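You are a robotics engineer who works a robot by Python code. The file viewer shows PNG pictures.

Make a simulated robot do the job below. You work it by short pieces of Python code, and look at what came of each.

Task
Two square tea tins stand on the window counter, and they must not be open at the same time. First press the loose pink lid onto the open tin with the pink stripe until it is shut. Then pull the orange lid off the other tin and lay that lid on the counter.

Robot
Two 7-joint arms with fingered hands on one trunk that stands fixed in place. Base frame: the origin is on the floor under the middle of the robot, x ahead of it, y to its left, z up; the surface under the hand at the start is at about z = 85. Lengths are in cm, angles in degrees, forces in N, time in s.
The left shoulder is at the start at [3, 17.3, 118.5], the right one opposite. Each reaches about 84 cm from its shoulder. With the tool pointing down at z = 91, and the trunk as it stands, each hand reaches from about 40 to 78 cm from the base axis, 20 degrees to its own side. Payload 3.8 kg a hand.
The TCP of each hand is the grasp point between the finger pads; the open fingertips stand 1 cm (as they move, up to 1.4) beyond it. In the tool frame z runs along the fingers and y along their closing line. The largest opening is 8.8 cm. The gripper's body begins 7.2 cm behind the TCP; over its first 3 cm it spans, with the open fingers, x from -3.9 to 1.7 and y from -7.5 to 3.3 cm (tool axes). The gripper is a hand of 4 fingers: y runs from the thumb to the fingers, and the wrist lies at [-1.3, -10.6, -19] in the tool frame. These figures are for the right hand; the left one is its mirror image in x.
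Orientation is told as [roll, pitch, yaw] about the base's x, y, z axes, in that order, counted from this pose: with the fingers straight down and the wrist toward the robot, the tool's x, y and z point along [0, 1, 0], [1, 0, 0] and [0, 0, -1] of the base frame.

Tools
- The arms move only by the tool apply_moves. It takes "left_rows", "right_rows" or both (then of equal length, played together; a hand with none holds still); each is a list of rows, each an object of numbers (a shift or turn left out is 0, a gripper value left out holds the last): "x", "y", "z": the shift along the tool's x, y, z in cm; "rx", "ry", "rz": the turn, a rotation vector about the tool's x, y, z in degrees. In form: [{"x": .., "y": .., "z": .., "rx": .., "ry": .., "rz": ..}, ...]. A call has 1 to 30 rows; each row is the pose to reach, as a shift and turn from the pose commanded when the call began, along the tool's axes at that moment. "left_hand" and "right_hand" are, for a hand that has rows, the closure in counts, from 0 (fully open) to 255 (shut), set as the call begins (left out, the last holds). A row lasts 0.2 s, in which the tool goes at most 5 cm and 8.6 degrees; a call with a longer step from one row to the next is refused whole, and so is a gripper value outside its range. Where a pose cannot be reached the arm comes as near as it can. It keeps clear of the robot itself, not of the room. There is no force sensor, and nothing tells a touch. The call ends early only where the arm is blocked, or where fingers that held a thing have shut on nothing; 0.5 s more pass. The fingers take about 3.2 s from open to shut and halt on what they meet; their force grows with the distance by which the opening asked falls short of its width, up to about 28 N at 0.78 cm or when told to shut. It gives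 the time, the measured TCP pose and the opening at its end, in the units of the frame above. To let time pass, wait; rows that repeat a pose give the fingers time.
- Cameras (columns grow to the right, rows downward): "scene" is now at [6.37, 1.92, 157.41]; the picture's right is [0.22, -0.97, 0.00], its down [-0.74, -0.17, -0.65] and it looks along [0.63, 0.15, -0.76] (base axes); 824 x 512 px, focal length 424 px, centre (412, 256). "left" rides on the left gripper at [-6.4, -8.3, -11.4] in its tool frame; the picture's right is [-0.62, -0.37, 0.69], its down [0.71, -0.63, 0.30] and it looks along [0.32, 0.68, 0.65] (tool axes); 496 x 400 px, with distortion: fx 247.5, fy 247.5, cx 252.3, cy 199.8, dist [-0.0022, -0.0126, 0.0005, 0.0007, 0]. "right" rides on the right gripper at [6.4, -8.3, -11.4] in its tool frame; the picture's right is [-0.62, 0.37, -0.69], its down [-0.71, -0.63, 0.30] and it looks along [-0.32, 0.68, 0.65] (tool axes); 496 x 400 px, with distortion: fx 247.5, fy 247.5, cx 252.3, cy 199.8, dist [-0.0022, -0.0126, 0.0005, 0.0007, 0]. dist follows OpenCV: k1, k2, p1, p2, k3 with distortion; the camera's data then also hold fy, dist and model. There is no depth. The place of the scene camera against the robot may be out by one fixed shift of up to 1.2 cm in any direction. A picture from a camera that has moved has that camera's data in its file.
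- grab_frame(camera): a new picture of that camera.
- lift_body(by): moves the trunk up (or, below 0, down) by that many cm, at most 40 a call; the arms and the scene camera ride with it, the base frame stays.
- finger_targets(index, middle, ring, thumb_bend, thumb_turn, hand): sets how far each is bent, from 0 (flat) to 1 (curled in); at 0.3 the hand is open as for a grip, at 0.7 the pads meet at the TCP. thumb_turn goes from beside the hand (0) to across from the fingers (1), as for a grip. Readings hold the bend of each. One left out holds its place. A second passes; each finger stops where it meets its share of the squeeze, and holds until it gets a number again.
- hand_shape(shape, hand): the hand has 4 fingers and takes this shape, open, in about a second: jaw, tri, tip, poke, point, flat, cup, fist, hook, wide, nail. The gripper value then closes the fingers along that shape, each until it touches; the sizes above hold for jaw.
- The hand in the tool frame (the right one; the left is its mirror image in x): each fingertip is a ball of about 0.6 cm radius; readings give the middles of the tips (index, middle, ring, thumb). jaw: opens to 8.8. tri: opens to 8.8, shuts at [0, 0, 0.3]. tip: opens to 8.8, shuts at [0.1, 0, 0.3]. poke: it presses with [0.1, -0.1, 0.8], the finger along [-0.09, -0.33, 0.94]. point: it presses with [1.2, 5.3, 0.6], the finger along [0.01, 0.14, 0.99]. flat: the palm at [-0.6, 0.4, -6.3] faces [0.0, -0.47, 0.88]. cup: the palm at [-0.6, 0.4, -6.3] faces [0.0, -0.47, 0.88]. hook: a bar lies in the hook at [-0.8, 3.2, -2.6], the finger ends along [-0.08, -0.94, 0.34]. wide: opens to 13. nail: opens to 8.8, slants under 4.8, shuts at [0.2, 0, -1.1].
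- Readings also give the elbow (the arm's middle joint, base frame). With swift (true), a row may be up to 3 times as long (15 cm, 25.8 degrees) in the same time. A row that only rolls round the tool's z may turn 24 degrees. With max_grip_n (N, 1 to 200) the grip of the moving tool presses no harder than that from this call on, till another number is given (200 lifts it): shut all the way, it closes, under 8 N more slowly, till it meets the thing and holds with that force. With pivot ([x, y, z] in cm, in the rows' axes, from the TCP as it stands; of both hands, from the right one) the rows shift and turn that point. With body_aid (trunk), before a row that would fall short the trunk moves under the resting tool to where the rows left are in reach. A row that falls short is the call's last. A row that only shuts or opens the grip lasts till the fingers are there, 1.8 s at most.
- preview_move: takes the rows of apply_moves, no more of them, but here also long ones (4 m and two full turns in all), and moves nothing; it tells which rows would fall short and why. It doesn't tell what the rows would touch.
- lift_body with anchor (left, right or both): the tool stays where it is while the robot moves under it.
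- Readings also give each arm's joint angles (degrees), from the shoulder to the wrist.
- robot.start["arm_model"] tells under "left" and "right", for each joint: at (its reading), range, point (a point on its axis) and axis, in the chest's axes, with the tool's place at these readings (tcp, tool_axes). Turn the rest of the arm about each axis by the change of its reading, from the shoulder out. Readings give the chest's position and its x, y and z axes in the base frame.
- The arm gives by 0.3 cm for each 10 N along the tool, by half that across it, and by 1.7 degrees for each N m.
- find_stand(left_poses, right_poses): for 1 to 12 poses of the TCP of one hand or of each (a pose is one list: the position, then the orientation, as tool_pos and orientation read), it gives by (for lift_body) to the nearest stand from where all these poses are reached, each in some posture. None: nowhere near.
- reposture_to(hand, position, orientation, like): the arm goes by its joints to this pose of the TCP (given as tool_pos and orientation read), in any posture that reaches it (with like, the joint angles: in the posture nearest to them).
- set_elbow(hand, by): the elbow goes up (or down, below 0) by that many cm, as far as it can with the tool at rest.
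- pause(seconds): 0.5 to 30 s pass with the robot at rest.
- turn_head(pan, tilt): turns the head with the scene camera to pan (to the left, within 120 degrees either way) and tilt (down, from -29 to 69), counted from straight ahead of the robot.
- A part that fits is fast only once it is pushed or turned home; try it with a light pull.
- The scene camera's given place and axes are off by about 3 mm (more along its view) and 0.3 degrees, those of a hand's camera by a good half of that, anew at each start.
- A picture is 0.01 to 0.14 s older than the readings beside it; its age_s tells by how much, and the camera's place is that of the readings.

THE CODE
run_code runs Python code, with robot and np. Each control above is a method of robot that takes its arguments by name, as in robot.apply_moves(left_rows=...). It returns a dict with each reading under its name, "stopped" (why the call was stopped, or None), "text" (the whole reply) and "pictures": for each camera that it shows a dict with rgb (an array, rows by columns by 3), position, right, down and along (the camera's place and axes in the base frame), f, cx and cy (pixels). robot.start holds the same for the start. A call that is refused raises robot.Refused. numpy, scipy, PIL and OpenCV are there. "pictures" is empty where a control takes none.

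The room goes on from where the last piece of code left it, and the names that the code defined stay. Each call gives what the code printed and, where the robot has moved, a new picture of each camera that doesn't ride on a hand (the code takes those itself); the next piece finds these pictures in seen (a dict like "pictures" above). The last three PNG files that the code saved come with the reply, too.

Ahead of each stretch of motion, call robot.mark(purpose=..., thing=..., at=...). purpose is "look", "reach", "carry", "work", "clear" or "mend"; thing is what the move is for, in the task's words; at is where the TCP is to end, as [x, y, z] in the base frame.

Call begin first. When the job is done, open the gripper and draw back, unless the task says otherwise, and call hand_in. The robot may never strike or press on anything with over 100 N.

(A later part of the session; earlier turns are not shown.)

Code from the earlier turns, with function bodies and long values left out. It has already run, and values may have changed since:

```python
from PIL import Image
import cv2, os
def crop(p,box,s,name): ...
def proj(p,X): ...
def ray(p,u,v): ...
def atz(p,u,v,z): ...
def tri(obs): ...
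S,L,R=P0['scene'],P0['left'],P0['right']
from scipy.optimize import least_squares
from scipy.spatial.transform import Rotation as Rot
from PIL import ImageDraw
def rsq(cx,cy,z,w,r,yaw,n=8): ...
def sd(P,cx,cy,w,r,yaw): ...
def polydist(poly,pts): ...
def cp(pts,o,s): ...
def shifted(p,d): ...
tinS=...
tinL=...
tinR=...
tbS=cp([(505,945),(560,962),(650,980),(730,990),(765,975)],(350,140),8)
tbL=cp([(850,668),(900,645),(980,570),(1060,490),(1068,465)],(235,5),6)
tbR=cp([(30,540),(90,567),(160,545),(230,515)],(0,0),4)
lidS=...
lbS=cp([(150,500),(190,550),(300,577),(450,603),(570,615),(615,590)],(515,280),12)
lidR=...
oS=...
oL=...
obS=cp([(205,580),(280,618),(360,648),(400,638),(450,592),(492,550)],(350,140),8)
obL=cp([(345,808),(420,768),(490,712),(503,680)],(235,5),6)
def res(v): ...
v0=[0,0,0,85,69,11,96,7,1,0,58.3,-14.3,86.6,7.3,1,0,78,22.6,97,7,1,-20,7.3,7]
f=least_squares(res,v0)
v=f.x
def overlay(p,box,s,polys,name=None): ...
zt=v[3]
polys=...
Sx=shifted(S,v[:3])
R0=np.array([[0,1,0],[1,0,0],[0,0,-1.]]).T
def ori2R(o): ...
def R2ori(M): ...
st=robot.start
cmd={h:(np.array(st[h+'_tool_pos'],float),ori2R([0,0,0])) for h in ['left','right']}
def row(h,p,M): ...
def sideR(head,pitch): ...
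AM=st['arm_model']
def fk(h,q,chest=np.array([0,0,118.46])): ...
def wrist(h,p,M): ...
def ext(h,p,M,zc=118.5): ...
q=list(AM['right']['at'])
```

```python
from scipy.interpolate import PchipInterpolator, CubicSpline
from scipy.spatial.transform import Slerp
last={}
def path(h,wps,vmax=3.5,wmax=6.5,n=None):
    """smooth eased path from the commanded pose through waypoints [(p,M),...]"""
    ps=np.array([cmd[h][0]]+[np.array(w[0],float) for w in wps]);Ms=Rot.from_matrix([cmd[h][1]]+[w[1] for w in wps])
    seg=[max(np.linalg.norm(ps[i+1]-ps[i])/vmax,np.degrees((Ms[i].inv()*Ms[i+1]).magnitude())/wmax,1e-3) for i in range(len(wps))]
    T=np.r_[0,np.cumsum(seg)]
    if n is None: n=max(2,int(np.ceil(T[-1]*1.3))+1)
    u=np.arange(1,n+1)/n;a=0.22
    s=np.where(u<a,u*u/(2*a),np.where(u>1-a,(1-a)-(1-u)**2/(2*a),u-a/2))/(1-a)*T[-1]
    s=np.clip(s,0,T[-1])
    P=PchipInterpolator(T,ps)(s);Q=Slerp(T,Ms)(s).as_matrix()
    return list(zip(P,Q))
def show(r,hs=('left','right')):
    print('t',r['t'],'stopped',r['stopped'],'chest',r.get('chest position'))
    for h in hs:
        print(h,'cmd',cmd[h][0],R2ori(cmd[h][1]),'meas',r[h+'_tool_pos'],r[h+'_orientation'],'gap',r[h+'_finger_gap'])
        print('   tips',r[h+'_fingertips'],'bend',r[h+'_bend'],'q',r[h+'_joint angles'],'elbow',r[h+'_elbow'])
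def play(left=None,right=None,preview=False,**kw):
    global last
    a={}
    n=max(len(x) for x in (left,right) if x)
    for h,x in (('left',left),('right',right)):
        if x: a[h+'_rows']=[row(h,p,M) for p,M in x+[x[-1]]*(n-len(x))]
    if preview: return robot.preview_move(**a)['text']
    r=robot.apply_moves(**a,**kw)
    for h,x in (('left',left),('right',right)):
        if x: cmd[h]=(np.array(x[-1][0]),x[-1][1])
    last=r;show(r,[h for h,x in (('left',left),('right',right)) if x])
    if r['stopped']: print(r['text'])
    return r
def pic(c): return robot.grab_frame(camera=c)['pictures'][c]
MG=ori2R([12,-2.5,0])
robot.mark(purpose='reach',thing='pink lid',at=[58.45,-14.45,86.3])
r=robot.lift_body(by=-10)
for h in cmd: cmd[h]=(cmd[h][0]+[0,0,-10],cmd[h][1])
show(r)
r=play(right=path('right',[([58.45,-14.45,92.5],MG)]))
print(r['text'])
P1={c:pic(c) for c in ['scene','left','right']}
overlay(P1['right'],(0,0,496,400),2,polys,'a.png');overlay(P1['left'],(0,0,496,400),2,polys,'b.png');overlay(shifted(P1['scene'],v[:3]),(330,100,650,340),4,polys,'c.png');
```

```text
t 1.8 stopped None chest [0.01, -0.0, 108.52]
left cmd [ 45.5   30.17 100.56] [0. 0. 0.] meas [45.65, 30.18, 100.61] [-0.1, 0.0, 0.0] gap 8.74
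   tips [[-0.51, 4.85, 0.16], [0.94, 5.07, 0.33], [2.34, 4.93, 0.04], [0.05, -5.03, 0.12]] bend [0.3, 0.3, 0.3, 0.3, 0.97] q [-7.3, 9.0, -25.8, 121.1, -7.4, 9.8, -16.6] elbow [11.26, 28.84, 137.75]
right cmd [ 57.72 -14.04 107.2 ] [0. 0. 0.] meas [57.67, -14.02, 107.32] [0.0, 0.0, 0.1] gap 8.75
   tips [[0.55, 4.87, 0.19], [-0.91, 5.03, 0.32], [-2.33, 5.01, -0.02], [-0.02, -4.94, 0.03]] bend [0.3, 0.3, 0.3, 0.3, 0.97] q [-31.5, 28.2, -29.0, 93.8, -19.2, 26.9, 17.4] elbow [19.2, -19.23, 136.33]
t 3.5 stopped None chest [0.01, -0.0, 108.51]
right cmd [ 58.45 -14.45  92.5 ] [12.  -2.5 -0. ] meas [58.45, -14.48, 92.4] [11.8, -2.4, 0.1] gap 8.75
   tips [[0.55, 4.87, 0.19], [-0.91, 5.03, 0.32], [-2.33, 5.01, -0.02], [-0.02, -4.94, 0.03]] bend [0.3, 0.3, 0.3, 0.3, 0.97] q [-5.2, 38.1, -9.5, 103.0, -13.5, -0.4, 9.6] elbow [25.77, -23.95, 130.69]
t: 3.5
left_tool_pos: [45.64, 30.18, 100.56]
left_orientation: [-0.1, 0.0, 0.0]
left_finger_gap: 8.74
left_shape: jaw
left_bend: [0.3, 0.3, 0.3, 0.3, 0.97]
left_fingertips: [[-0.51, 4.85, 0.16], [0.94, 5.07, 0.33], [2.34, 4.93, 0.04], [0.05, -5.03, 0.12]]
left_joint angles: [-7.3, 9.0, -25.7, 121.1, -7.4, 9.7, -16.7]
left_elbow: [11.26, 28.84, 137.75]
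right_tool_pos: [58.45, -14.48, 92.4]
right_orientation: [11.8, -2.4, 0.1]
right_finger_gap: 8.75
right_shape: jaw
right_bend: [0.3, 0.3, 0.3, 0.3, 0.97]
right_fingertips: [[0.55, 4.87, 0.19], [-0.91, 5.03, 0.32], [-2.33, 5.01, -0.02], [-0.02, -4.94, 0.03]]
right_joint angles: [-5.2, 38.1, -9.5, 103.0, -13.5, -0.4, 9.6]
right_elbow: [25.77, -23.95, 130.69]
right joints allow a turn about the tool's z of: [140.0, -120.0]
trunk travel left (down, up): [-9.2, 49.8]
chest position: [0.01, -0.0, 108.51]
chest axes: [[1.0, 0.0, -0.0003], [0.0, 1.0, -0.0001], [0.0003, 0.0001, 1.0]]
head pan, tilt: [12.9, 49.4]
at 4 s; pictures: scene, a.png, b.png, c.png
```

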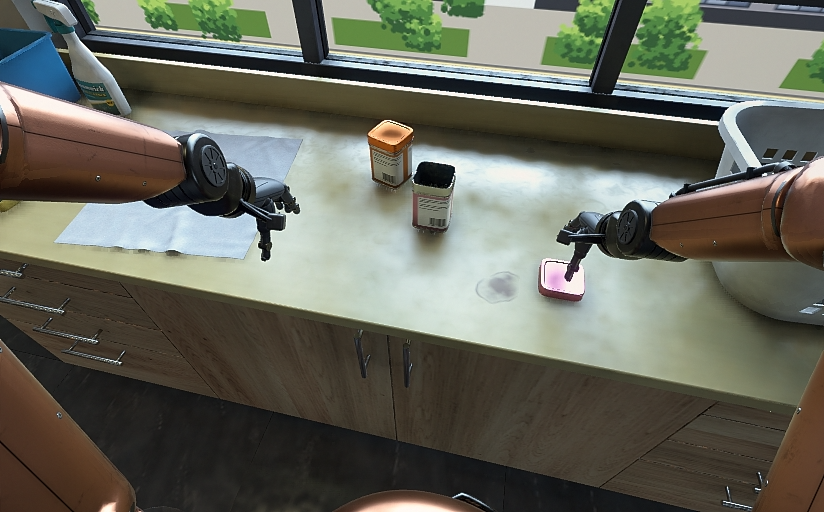

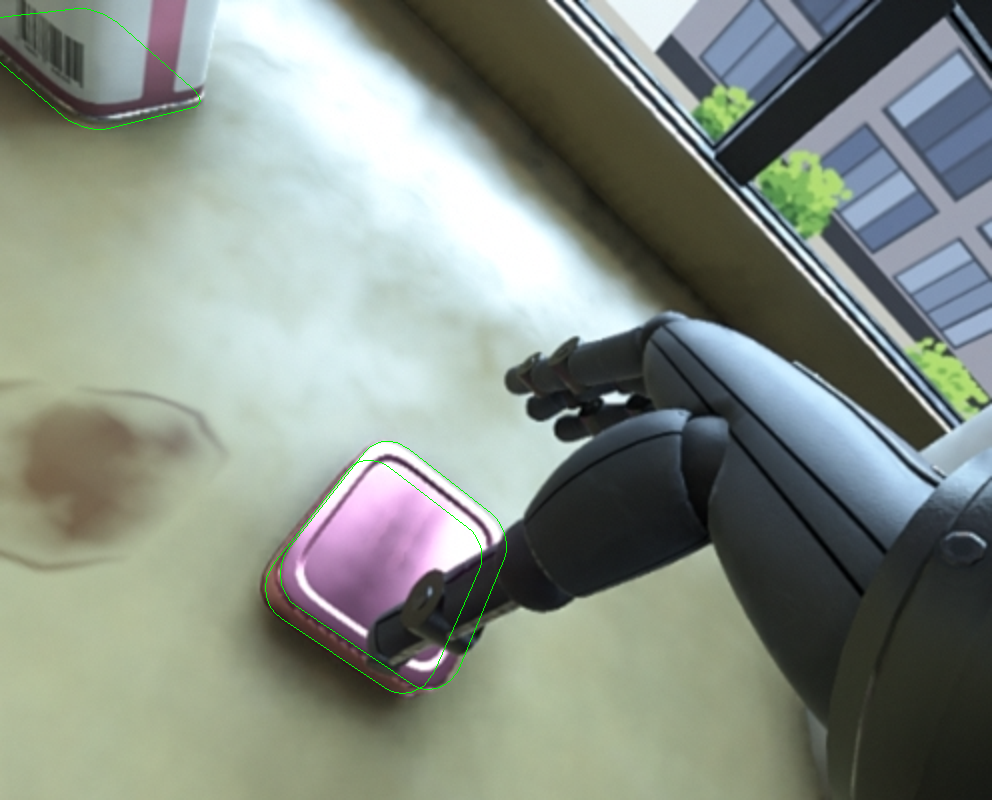

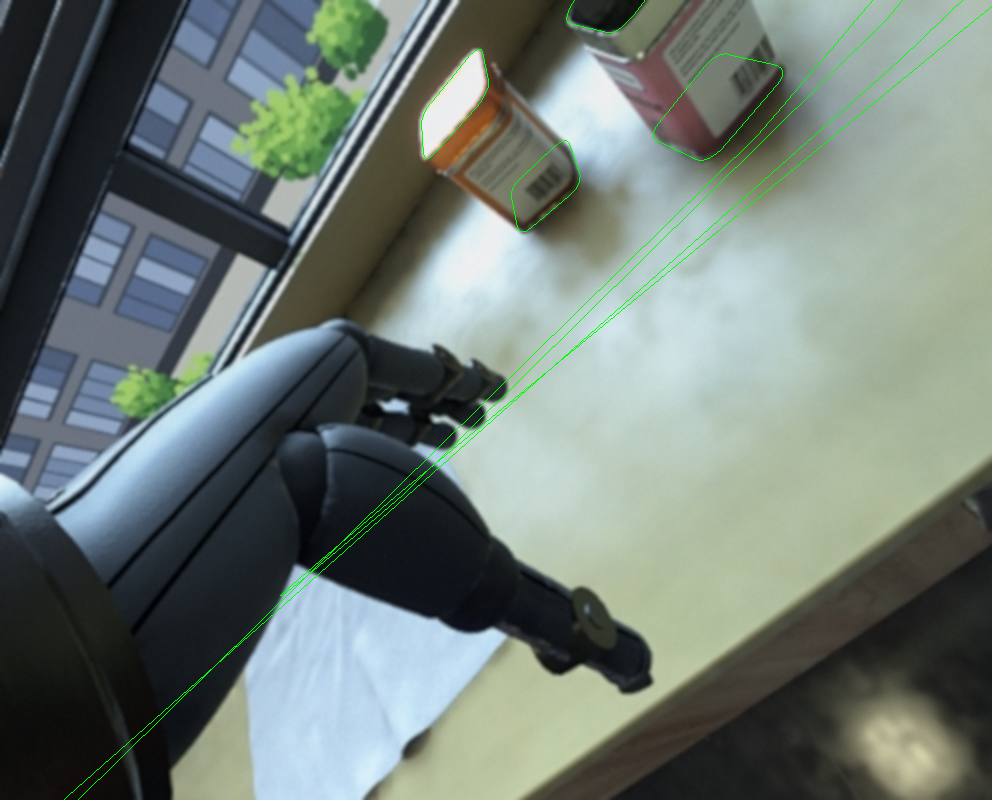

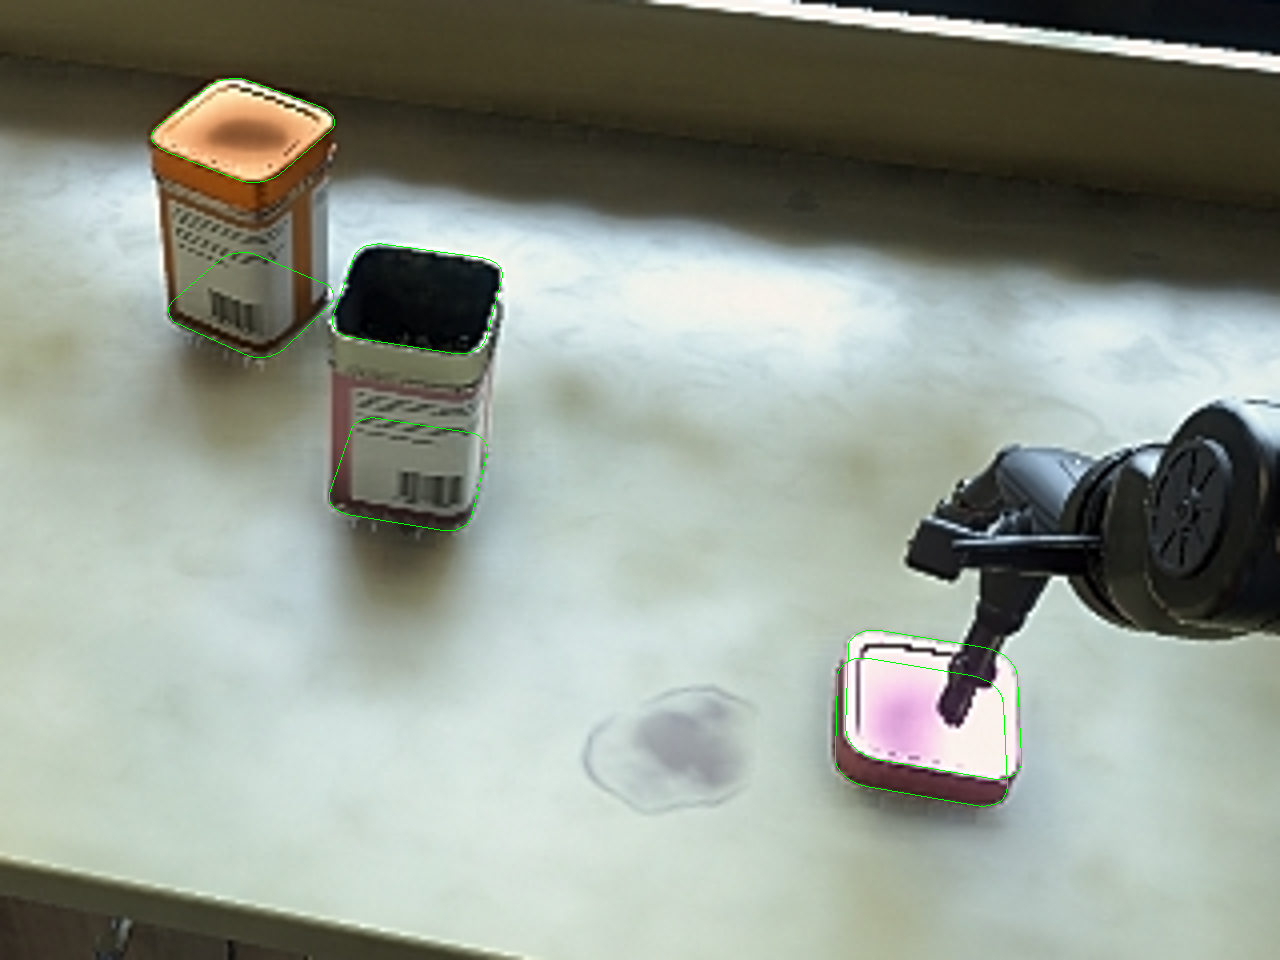

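```python
def meas(r,h): return np.array(r[h+'_tool_pos']),ori2R(r[h+'_orientation'])
def tips(r,h):
    p,M=meas(r,h);return np.array(r[h+'_fingertips'])@M.T+p
overlay(P1['right'],(120,160,320,360),6,[t[None] for t in tips(last,'right')],'a.png')
crop(P1['right'],(0,0,130,80),8,'b.png')
crop(P1['scene'],(465,245,605,315),9,'c.png')
print(tips(last,'right'))
print(tri([(R,231/4,1021/4),(P1['right'],229/2,456/2)]))
```

```text
[[ 63.32 -13.89  92.53]
 [ 63.5  -15.3   92.11]
 [ 63.48 -16.76  92.15]
 [ 53.52 -14.5   92.16]]
(array([58.17, -7.32, 84.91]), [array([ 0., -0.]), array([-0.,  0.])])
at 4 s; pictures: a.png, b.png, c.png
```

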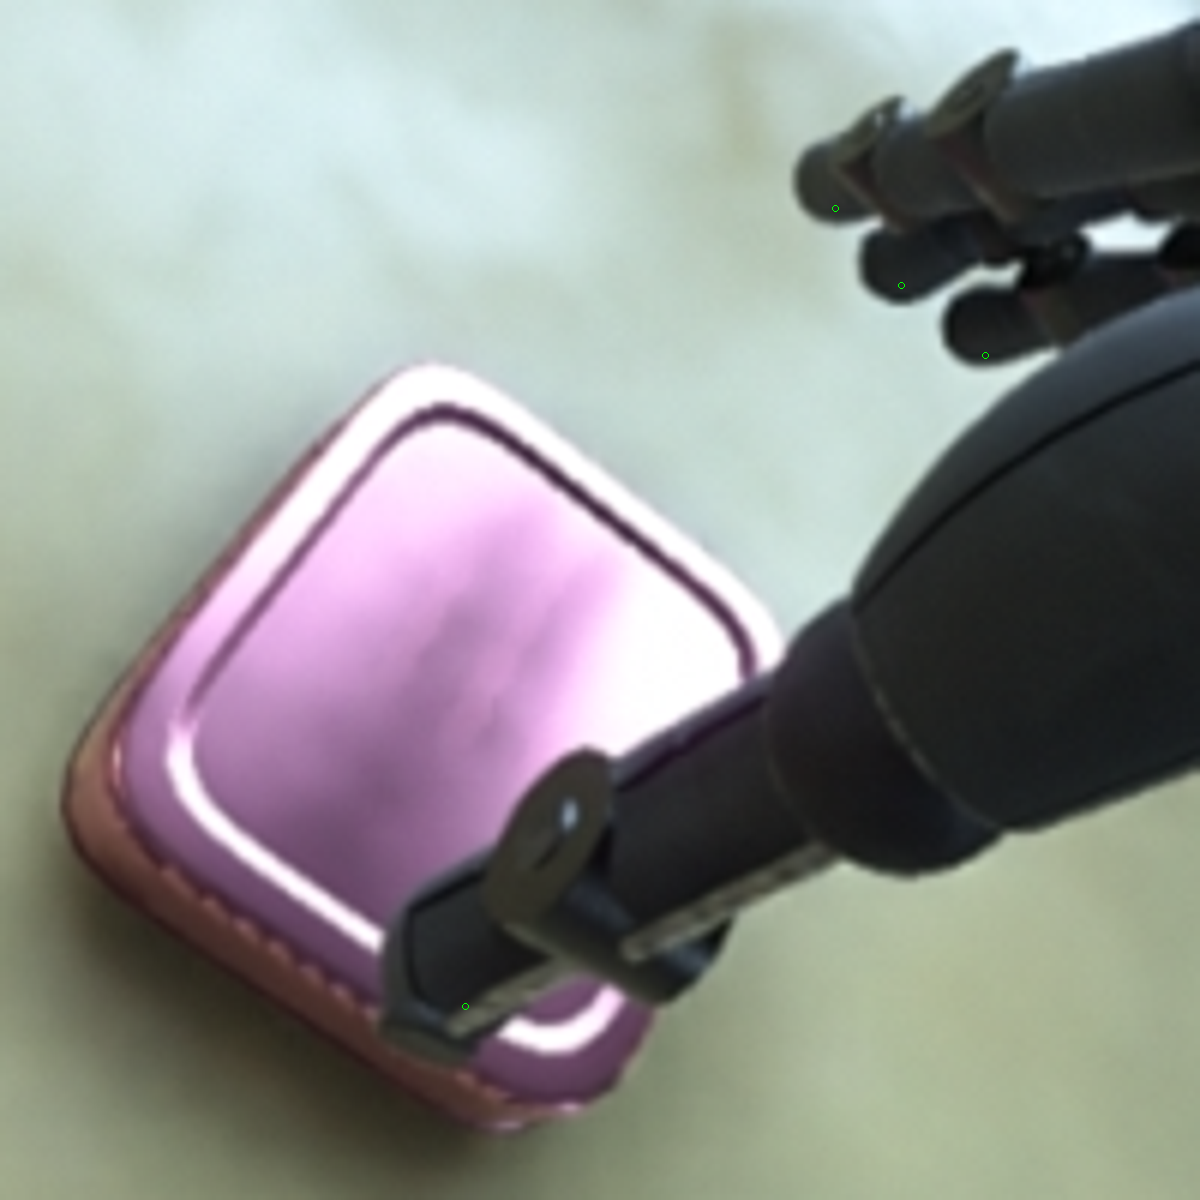

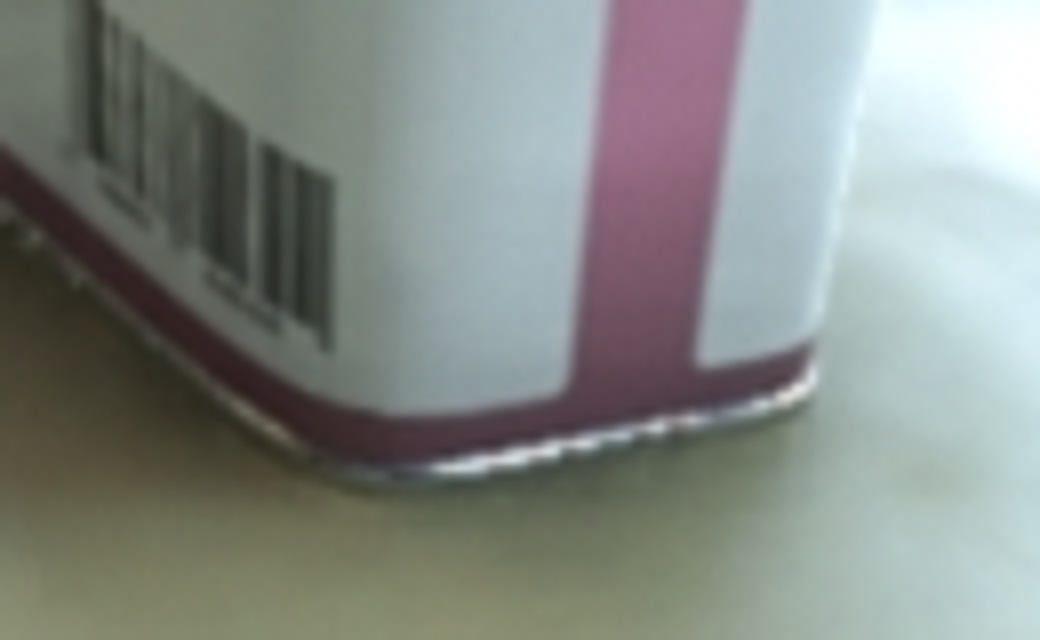

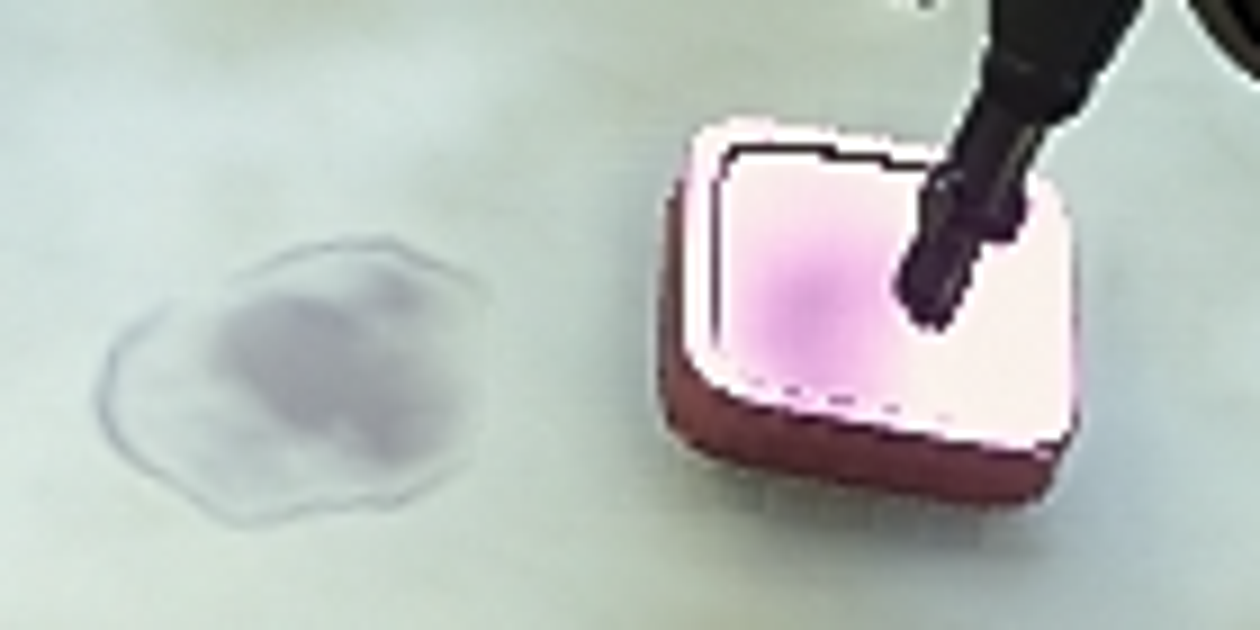

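```python
def hull(p,*Ps):
    q=proj(p,np.vstack(Ps));from scipy.spatial import ConvexHull
    return q[ConvexHull(q).vertices]
R1,S1=P1['right'],P1['scene']
silR1=cp([(430,362),(470,375),(560,445),(650,518),(740,590),(780,635),(650,1030),(620,1085),(585,1112),(510,1135),(460,1118),(380,1067),(280,1003),(180,938),(100,878),(65,825),(63,785),(85,735),(150,645),(230,548),(310,450),(380,383)],(120,160),6)
topR1=cp([(120,770),(135,830),(175,878),(245,927),(315,975),(480,1090),(540,1105),(140,700),(200,610),(280,503),(350,420)],(120,160),6)
silR0=cp([(425,1006),(480,1042),(540,1090),(561,1120),(530,1178),(470,1254),(430,1285),(400,1282),(330,1241),(275,1200),(257,1168),(275,1135),(330,1078),(390,1020)],(0,0),4)
silS1=cp([(740,116),(850,133),(1050,190),(1075,260),(1080,400),(1065,455),(1040,497),(1000,508),(880,487),(720,458),(670,420),(658,370),(663,220),(690,140)],(465,245),9)
silS0=cp([(240,120),(400,145),(570,175),(630,220),(650,300),(650,480),(150,500),(190,550),(300,577),(450,603),(570,615),(615,590),(145,400),(158,230)],(515,280),12)
def res2(u):
    lx,ly,z0,z1,w,r,yaw=u[:7];d=u[7:10]
    A=rsq(lx,ly,z0,w,r,yaw);B=rsq(lx,ly,z1,w,r,yaw)
    o=list(polydist(hull(R1,A,B),silR1))+list(polydist(hull(R,A,B),silR0))+list(.5*polydist(proj(R1,B),topR1))
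    o+=list(polydist(hull(shifted(S,d),A,B),silS0))+list(polydist(hull(shifted(S1,d),A,B),silS1))+list((d-v[:3])/.4)+[(z0-84.9)/.2]
    return o
f2=least_squares(res2,[58.45,-14.9,84.9,86.8,7.6,1.4,0]+list(v[:3]));print(f2.x,np.std(f2.fun))
```

```text
[ 58.51 -14.9   84.74  86.35   7.69   1.35  -0.04   0.58  -0.96  -0.9 ] 0.521040849379436
at 4 s; pictures: none, as the robot has not moved
```

```python
r=play(right=path('right',[([58.45,-14.45,86.3],MG)],vmax=2))
R2=pic('right');print(tips(r,'right'))
overlay(R2,(120,120,360,360),5,[rsq(58.51,-14.9,84.74,7.69,1.35,0),rsq(58.51,-14.9,86.35,7.69,1.35,0)],'a.png')
crop(pic('scene'),(505,215,645,325),8,'b.png')
```

```text
t 5.0 stopped None chest [0.02, -0.01, 108.51]
right cmd [ 58.45 -14.45  86.3 ] [12.  -2.5  0. ] meas [58.38, -14.49, 86.32] [11.8, -2.4, 0.2] gap 8.76
   tips [[0.55, 4.87, 0.19], [-0.91, 5.03, 0.32], [-2.33, 5.01, -0.02], [-0.02, -4.94, 0.03]] bend [0.3, 0.3, 0.3, 0.3, 0.97] q [-2.2, 45.9, -9.3, 102.5, -13.9, -8.0, 8.9] elbow [28.7, -23.5, 127.59]
[[ 63.25 -13.9   86.45]
 [ 63.43 -15.3   86.03]
 [ 63.41 -16.76  86.07]
 [ 53.45 -14.52  86.08]]
at 5 s; pictures: scene, a.png, b.png
```

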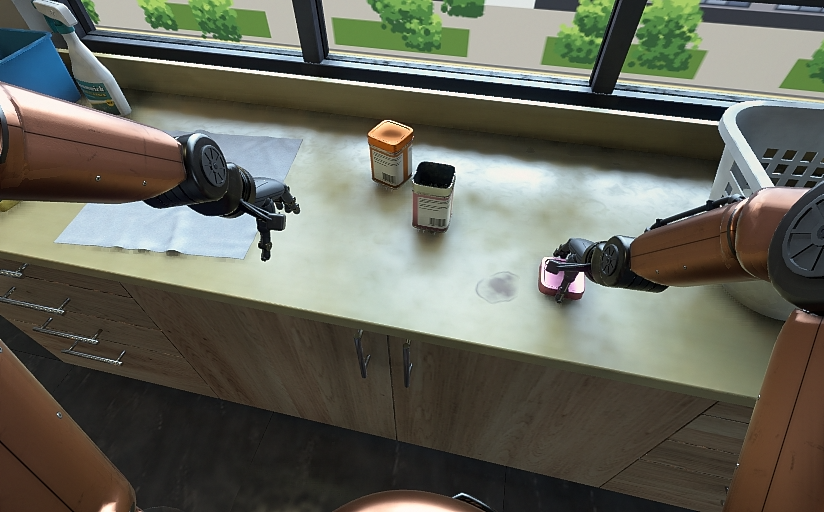

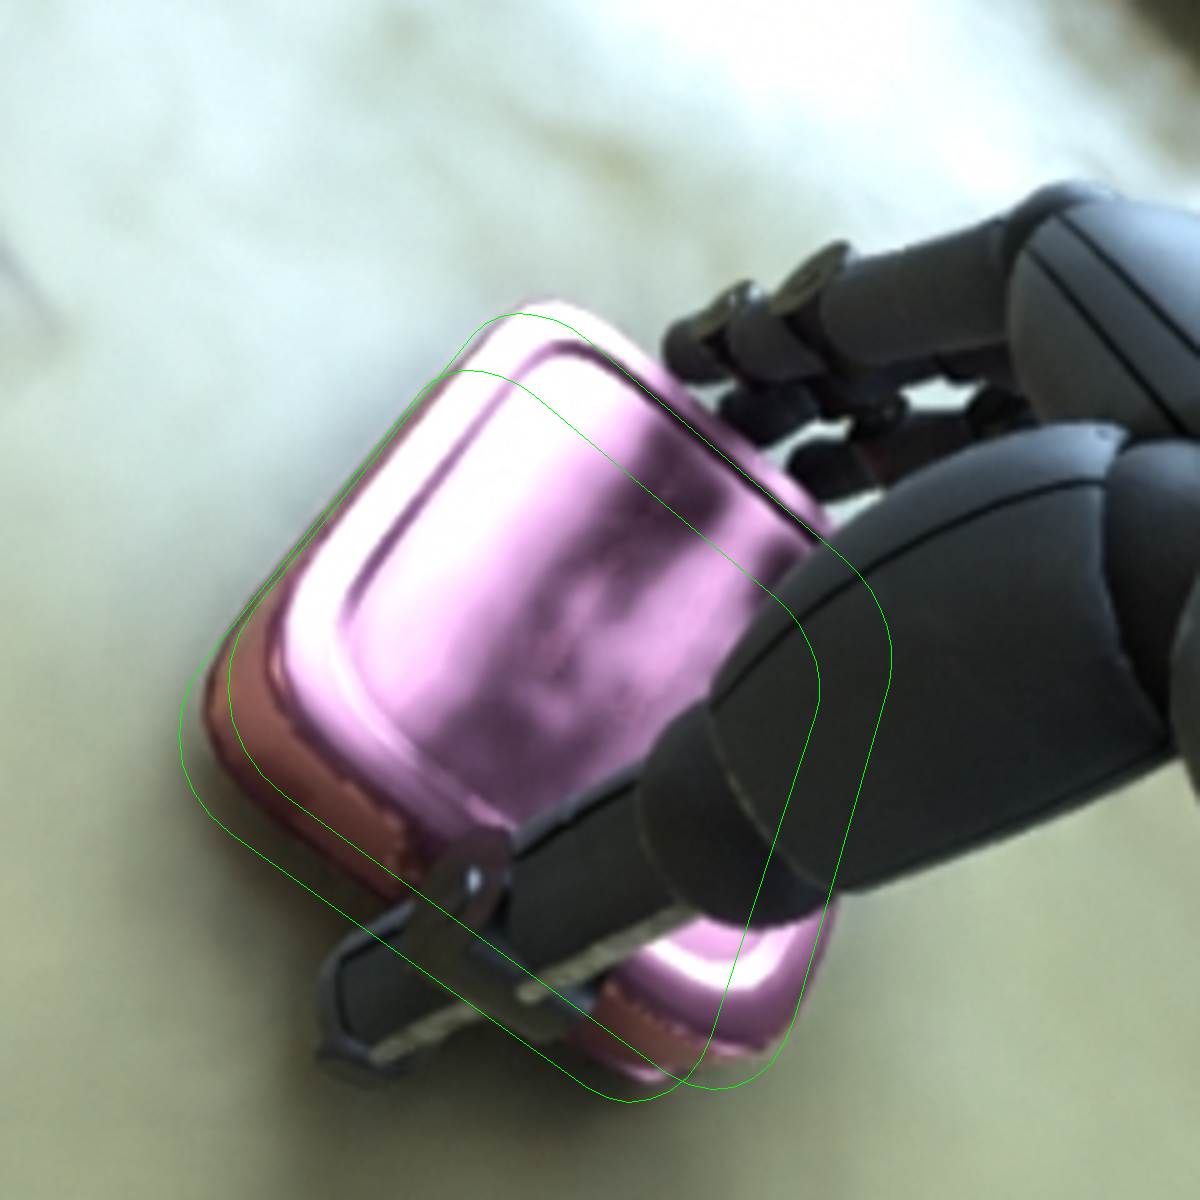

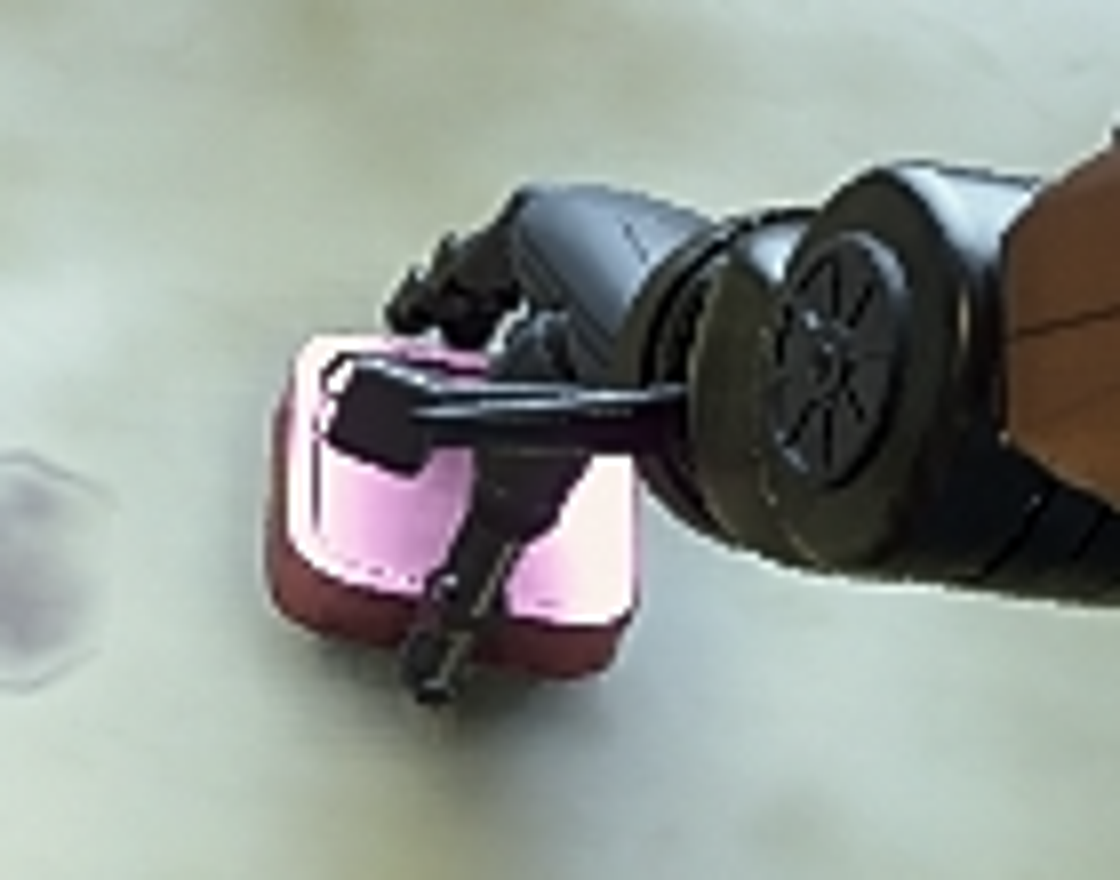

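```python
S2=pic('scene');dS=f2.x[7:10]
p1=np.array([58.45,-14.48,92.4]);M1=ori2R([11.8,-2.4,.1])
for nm,a,b in [('knuckle',(573.3,267.2),(220,308.3)),('tip',(568.3,278.3),(193.3,325)),('base',(465+1040/9,245+85/9),(120+810/6,160+770/6))]:
    X,e=tri([(shifted(S1,dS),*a),(R1,*b)]);print(nm,X,M1.T@(X-p1),e)
silR2=cp([(545,297),(600,325),(665,378),(780,470),(830,520),(832,930),(805,1000),(770,1048),(700,1072),(650,1083),(580,1045),(385,900),(300,838),(230,780),(202,715),(220,655),(290,560),(380,445),(470,342),(510,308)],(120,120),5)
topR2=cp([(275,670),(295,740),(345,795),(400,832),(640,1000),(700,1040),(740,1052),(290,595),(350,508),(440,395)],(120,120),5)
def res3(u):
    lx,ly,z0,z1,w,r,yaw=u[:7];d=u[7:10];dx,dy,dyaw=u[10:13];bev=u[13]
    def lid(x,y,a): return rsq(x,y,z0,w,r,a),rsq(x,y,z1,w,r,a),rsq(x,y,z1+bev,w-2*bev,r-bev,a)
    A=lid(lx,ly,yaw);B=lid(lx+dx,ly+dy,yaw+dyaw)
    o=list(polydist(hull(R1,*A),silR1))+list(polydist(hull(R,*A),silR0))+list(.5*polydist(proj(R1,A[2]),topR1))
    o+=list(polydist(hull(R2,*B),silR2))+list(.5*polydist(proj(R2,B[2]),topR2))
    o+=list(polydist(hull(shifted(S,d),*A),silS0))+list(polydist(hull(shifted(S1,d),*A),silS1))+list((d-v[:3])/.4)+[(z0-84.9)/.2]
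    return o
f3=least_squares(res3,list(f2.x)+[.3,0,0,.15]);print(f3.x,np.std(f3.fun))
a=np.hstack([S1['rgb'][250:312,528:596],S2['rgb'][250:312,528:596]])
Image.fromarray(a).resize((a.shape[1]*10,a.shape[0]*10),Image.BICUBIC).save('a.png')
crop(S2,(215,160,315,270),9,'b.png')
print(S1['position'],S2['position'],S1['along']*100,S2['along']*100)
```

```text
knuckle [ 54.1  -14.45  94.12] [ 0.42 -4.27 -1.85] [array([-0.5,  0.1]), array([1.7, 0.5])]
tip [ 53.6  -14.35  91.87] [ 0.07 -4.87  0.35] [array([-0.1,  0. ]), array([0.3, 0.1])]
base [ 54.79 -14.78  96.33] [ 0.55 -3.49 -4.05] [array([-1.6,  0.9]), array([ 6.8, -0.2])]
[ 58.47 -14.88  84.92  86.42   7.72   1.4   -0.1    0.61  -0.96  -0.87   0.35  -0.07   0.04   0.09] 0.5027706562068255
[  6.37   1.92 147.35] [  6.38   1.91 147.35] [ 63.47  14.53 -75.9 ] [ 63.47  14.53 -75.9 ]
at 5 s; pictures: a.png, b.png
```

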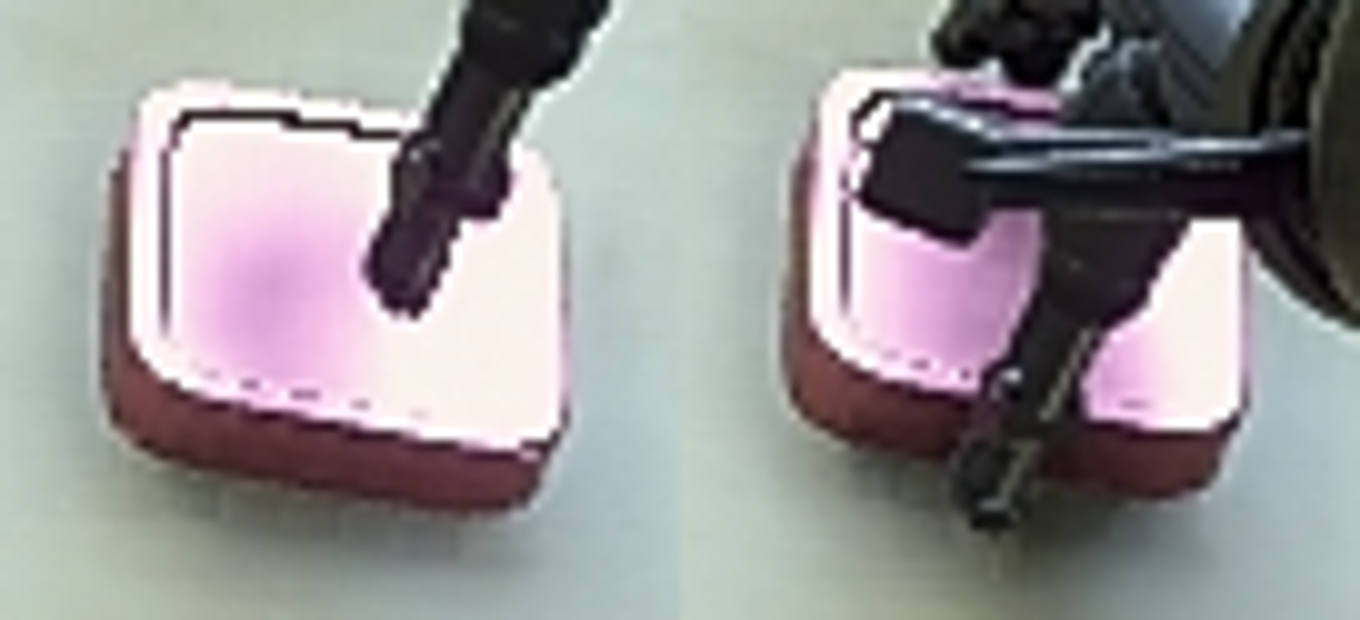

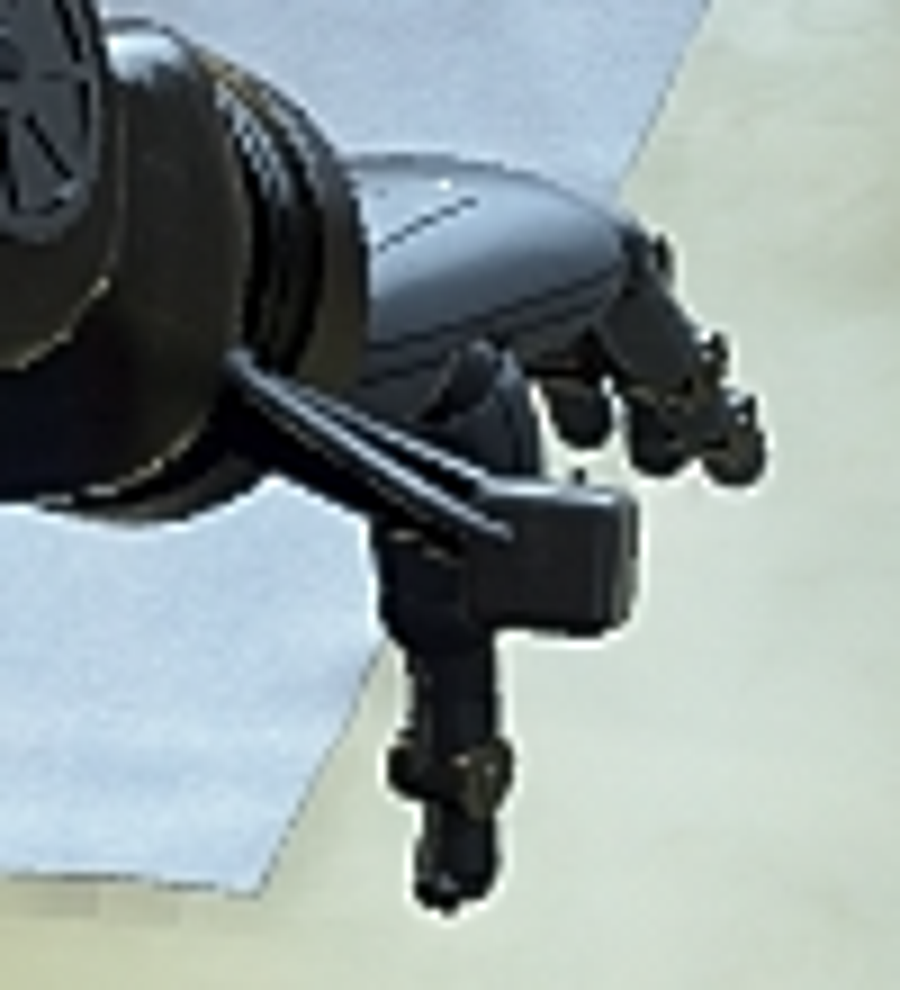

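```python
pg=np.array([58.65,-14.45,86.15])
r=play(right=[(pg,MG)]*4,right_hand=255)
R3=pic('right');print(tips(r,'right'))
def lidm(x,y,z0,a=0,w=7.72,r=1.4,h=1.5): return [rsq(x,y,z0,w,r,a),rsq(x,y,z0+h+.09,w-.18,r-.09,a)]
overlay(R3,(120,120,360,360),5,lidm(58.82,-14.95,84.92),'a.png')
crop(pic('scene'),(505,215,645,325),8,'b.png')
```

```text
t 6.3 stopped None chest [0.0, -0.01, 108.51]
right cmd [ 58.65 -14.45  86.15] [12.  -2.5  0. ] meas [58.68, -14.55, 86.1] [11.8, -2.4, 0.2] gap 7.6
   tips [[0.55, 4.47, 0.27], [-0.92, 4.38, 0.26], [-2.27, 4.39, -0.02], [0.11, -4.45, 0.25]] bend [0.35, 0.35, 0.36, 0.37, 0.97] q [-2.1, 46.4, -9.2, 101.9, -13.9, -7.9, 8.9] elbow [28.95, -24.05, 127.0]
[[ 63.15 -13.94  86.14]
 [ 63.08 -15.38  85.84]
 [ 63.09 -16.76  85.84]
 [ 54.24 -14.41  85.69]]
at 6 s; pictures: scene, a.png, b.png
```

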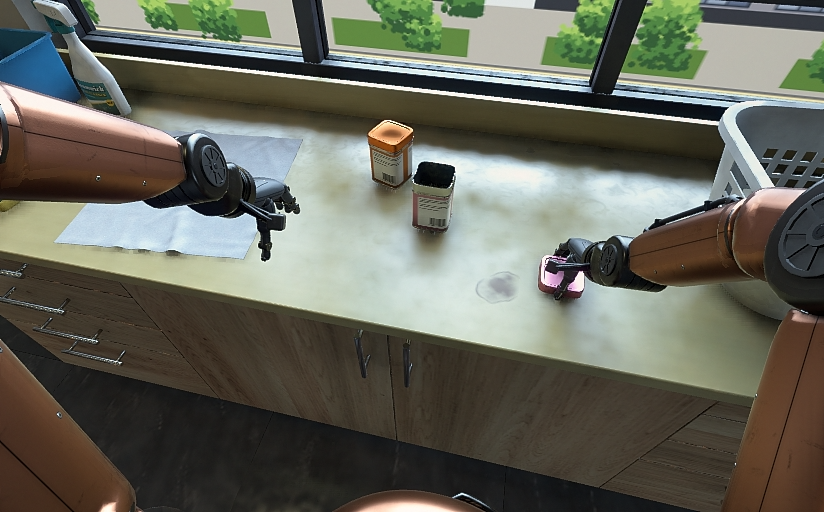

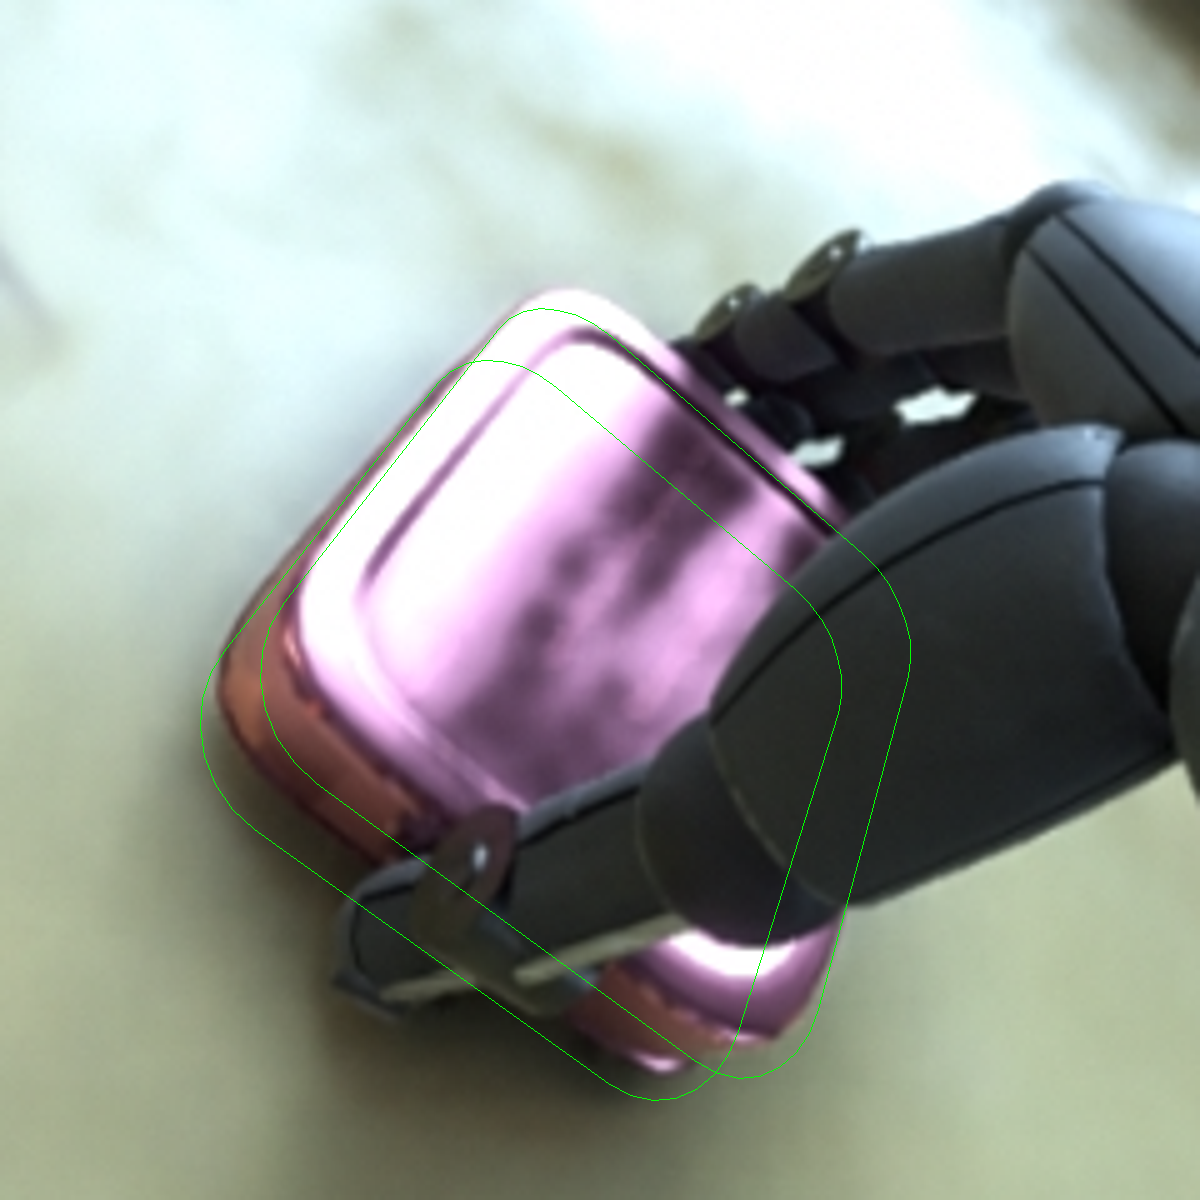

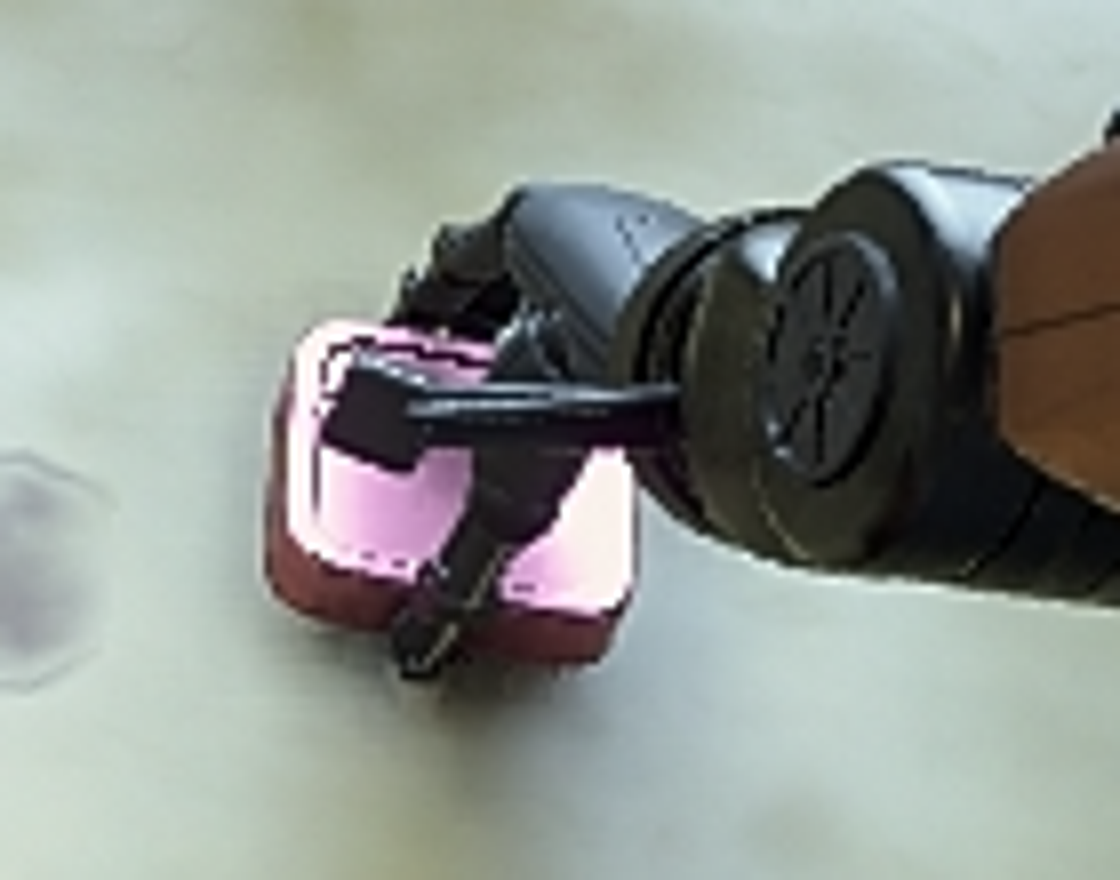

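```python
r3=last
robot.mark(purpose='carry',thing='pink lid',at=[69.4,11.4,97.3])
pth=path('right',[([59.2,-13.2,92.5],MG),([63.5,-4.5,100.3],MG),([66.8,4.0,101.5],MG)])
print(play(right=pth,preview=True))
r=play(right=pth);r4=r
R4=pic('right');S4=pic('scene');L4=pic('left')
overlay(R4,(0,0,496,400),2,polys[:2],'a.png')
crop(R4,(40,60,300,350),5,'b.png')
crop(S4,(360,100,540,250),7,'c.png')
```

```text
every row is in reach
right fingertips at the last pose, as now bent (base frame): [[71.3, 4.5, 101.5], [71.2, 3.0, 101.2], [71.2, 1.7, 101.2], [62.4, 4.1, 101.0]]
t 7.7 stopped stopped in row 6 (right hand): the held thing left the tool; the commanded pose is now the measured one chest [0.01, 0.04, 108.51]
right cmd [ 66.8   4.  101.5] [12.  -2.5  0. ] meas [60.5, -10.85, 95.93] [11.6, -2.4, 0.2] gap 1.71
   tips [[0.59, 1.07, 0.16], [-0.84, 2.12, 0.18], [-2.31, 3.42, 0.01], [0.1, 0.02, -0.09]] bend [0.67, 0.57, 0.45, 0.78, 1.0] q [-13.8, 38.7, -13.9, 97.1, -10.1, 6.3, 12.0] elbow [25.47, -20.92, 131.73]
t: 7.7
left_tool_pos: [45.55, 30.29, 100.59]
left_orientation: [-0.1, 0.0, 0.0]
left_finger_gap: 8.74
left_shape: jaw
left_bend: [0.3, 0.3, 0.3, 0.3, 0.97]
left_fingertips: [[-0.51, 4.85, 0.16], [0.94, 5.07, 0.33], [2.34, 4.93, 0.04], [0.05, -5.03, 0.12]]
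left_joint angles: [-7.3, 9.0, -25.7, 121.1, -7.4, 9.7, -16.7]
left_elbow: [11.26, 28.84, 137.75]
right_tool_pos: [60.5, -10.85, 95.93]
right_orientation: [11.6, -2.4, 0.2]
right_finger_gap: 1.71
right_shape: jaw
right_bend: [0.67, 0.57, 0.45, 0.78, 1.0]
right_fingertips: [[0.59, 1.07, 0.16], [-0.84, 2.12, 0.18], [-2.31, 3.42, 0.01], [0.1, 0.02, -0.09]]
right_joint angles: [-13.8, 38.7, -13.9, 97.1, -10.1, 6.3, 12.0]
right_elbow: [25.47, -20.92, 131.73]
right joints allow a turn about the tool's z of: [110.0, -110.0]
trunk travel left (down, up): [-9.2, 49.8]
chest position: [0.01, 0.04, 108.51]
chest axes: [[1.0, -0.0001, -0.0003], [0.0001, 1.0, -0.0005], [0.0003, 0.0005, 1.0]]
head pan, tilt: [12.9, 49.4]
stopped in row 6 (right hand): the held thing left the tool; the commanded pose is now the measured one
at 8 s; pictures: scene, a.png, b.png, c.png
```

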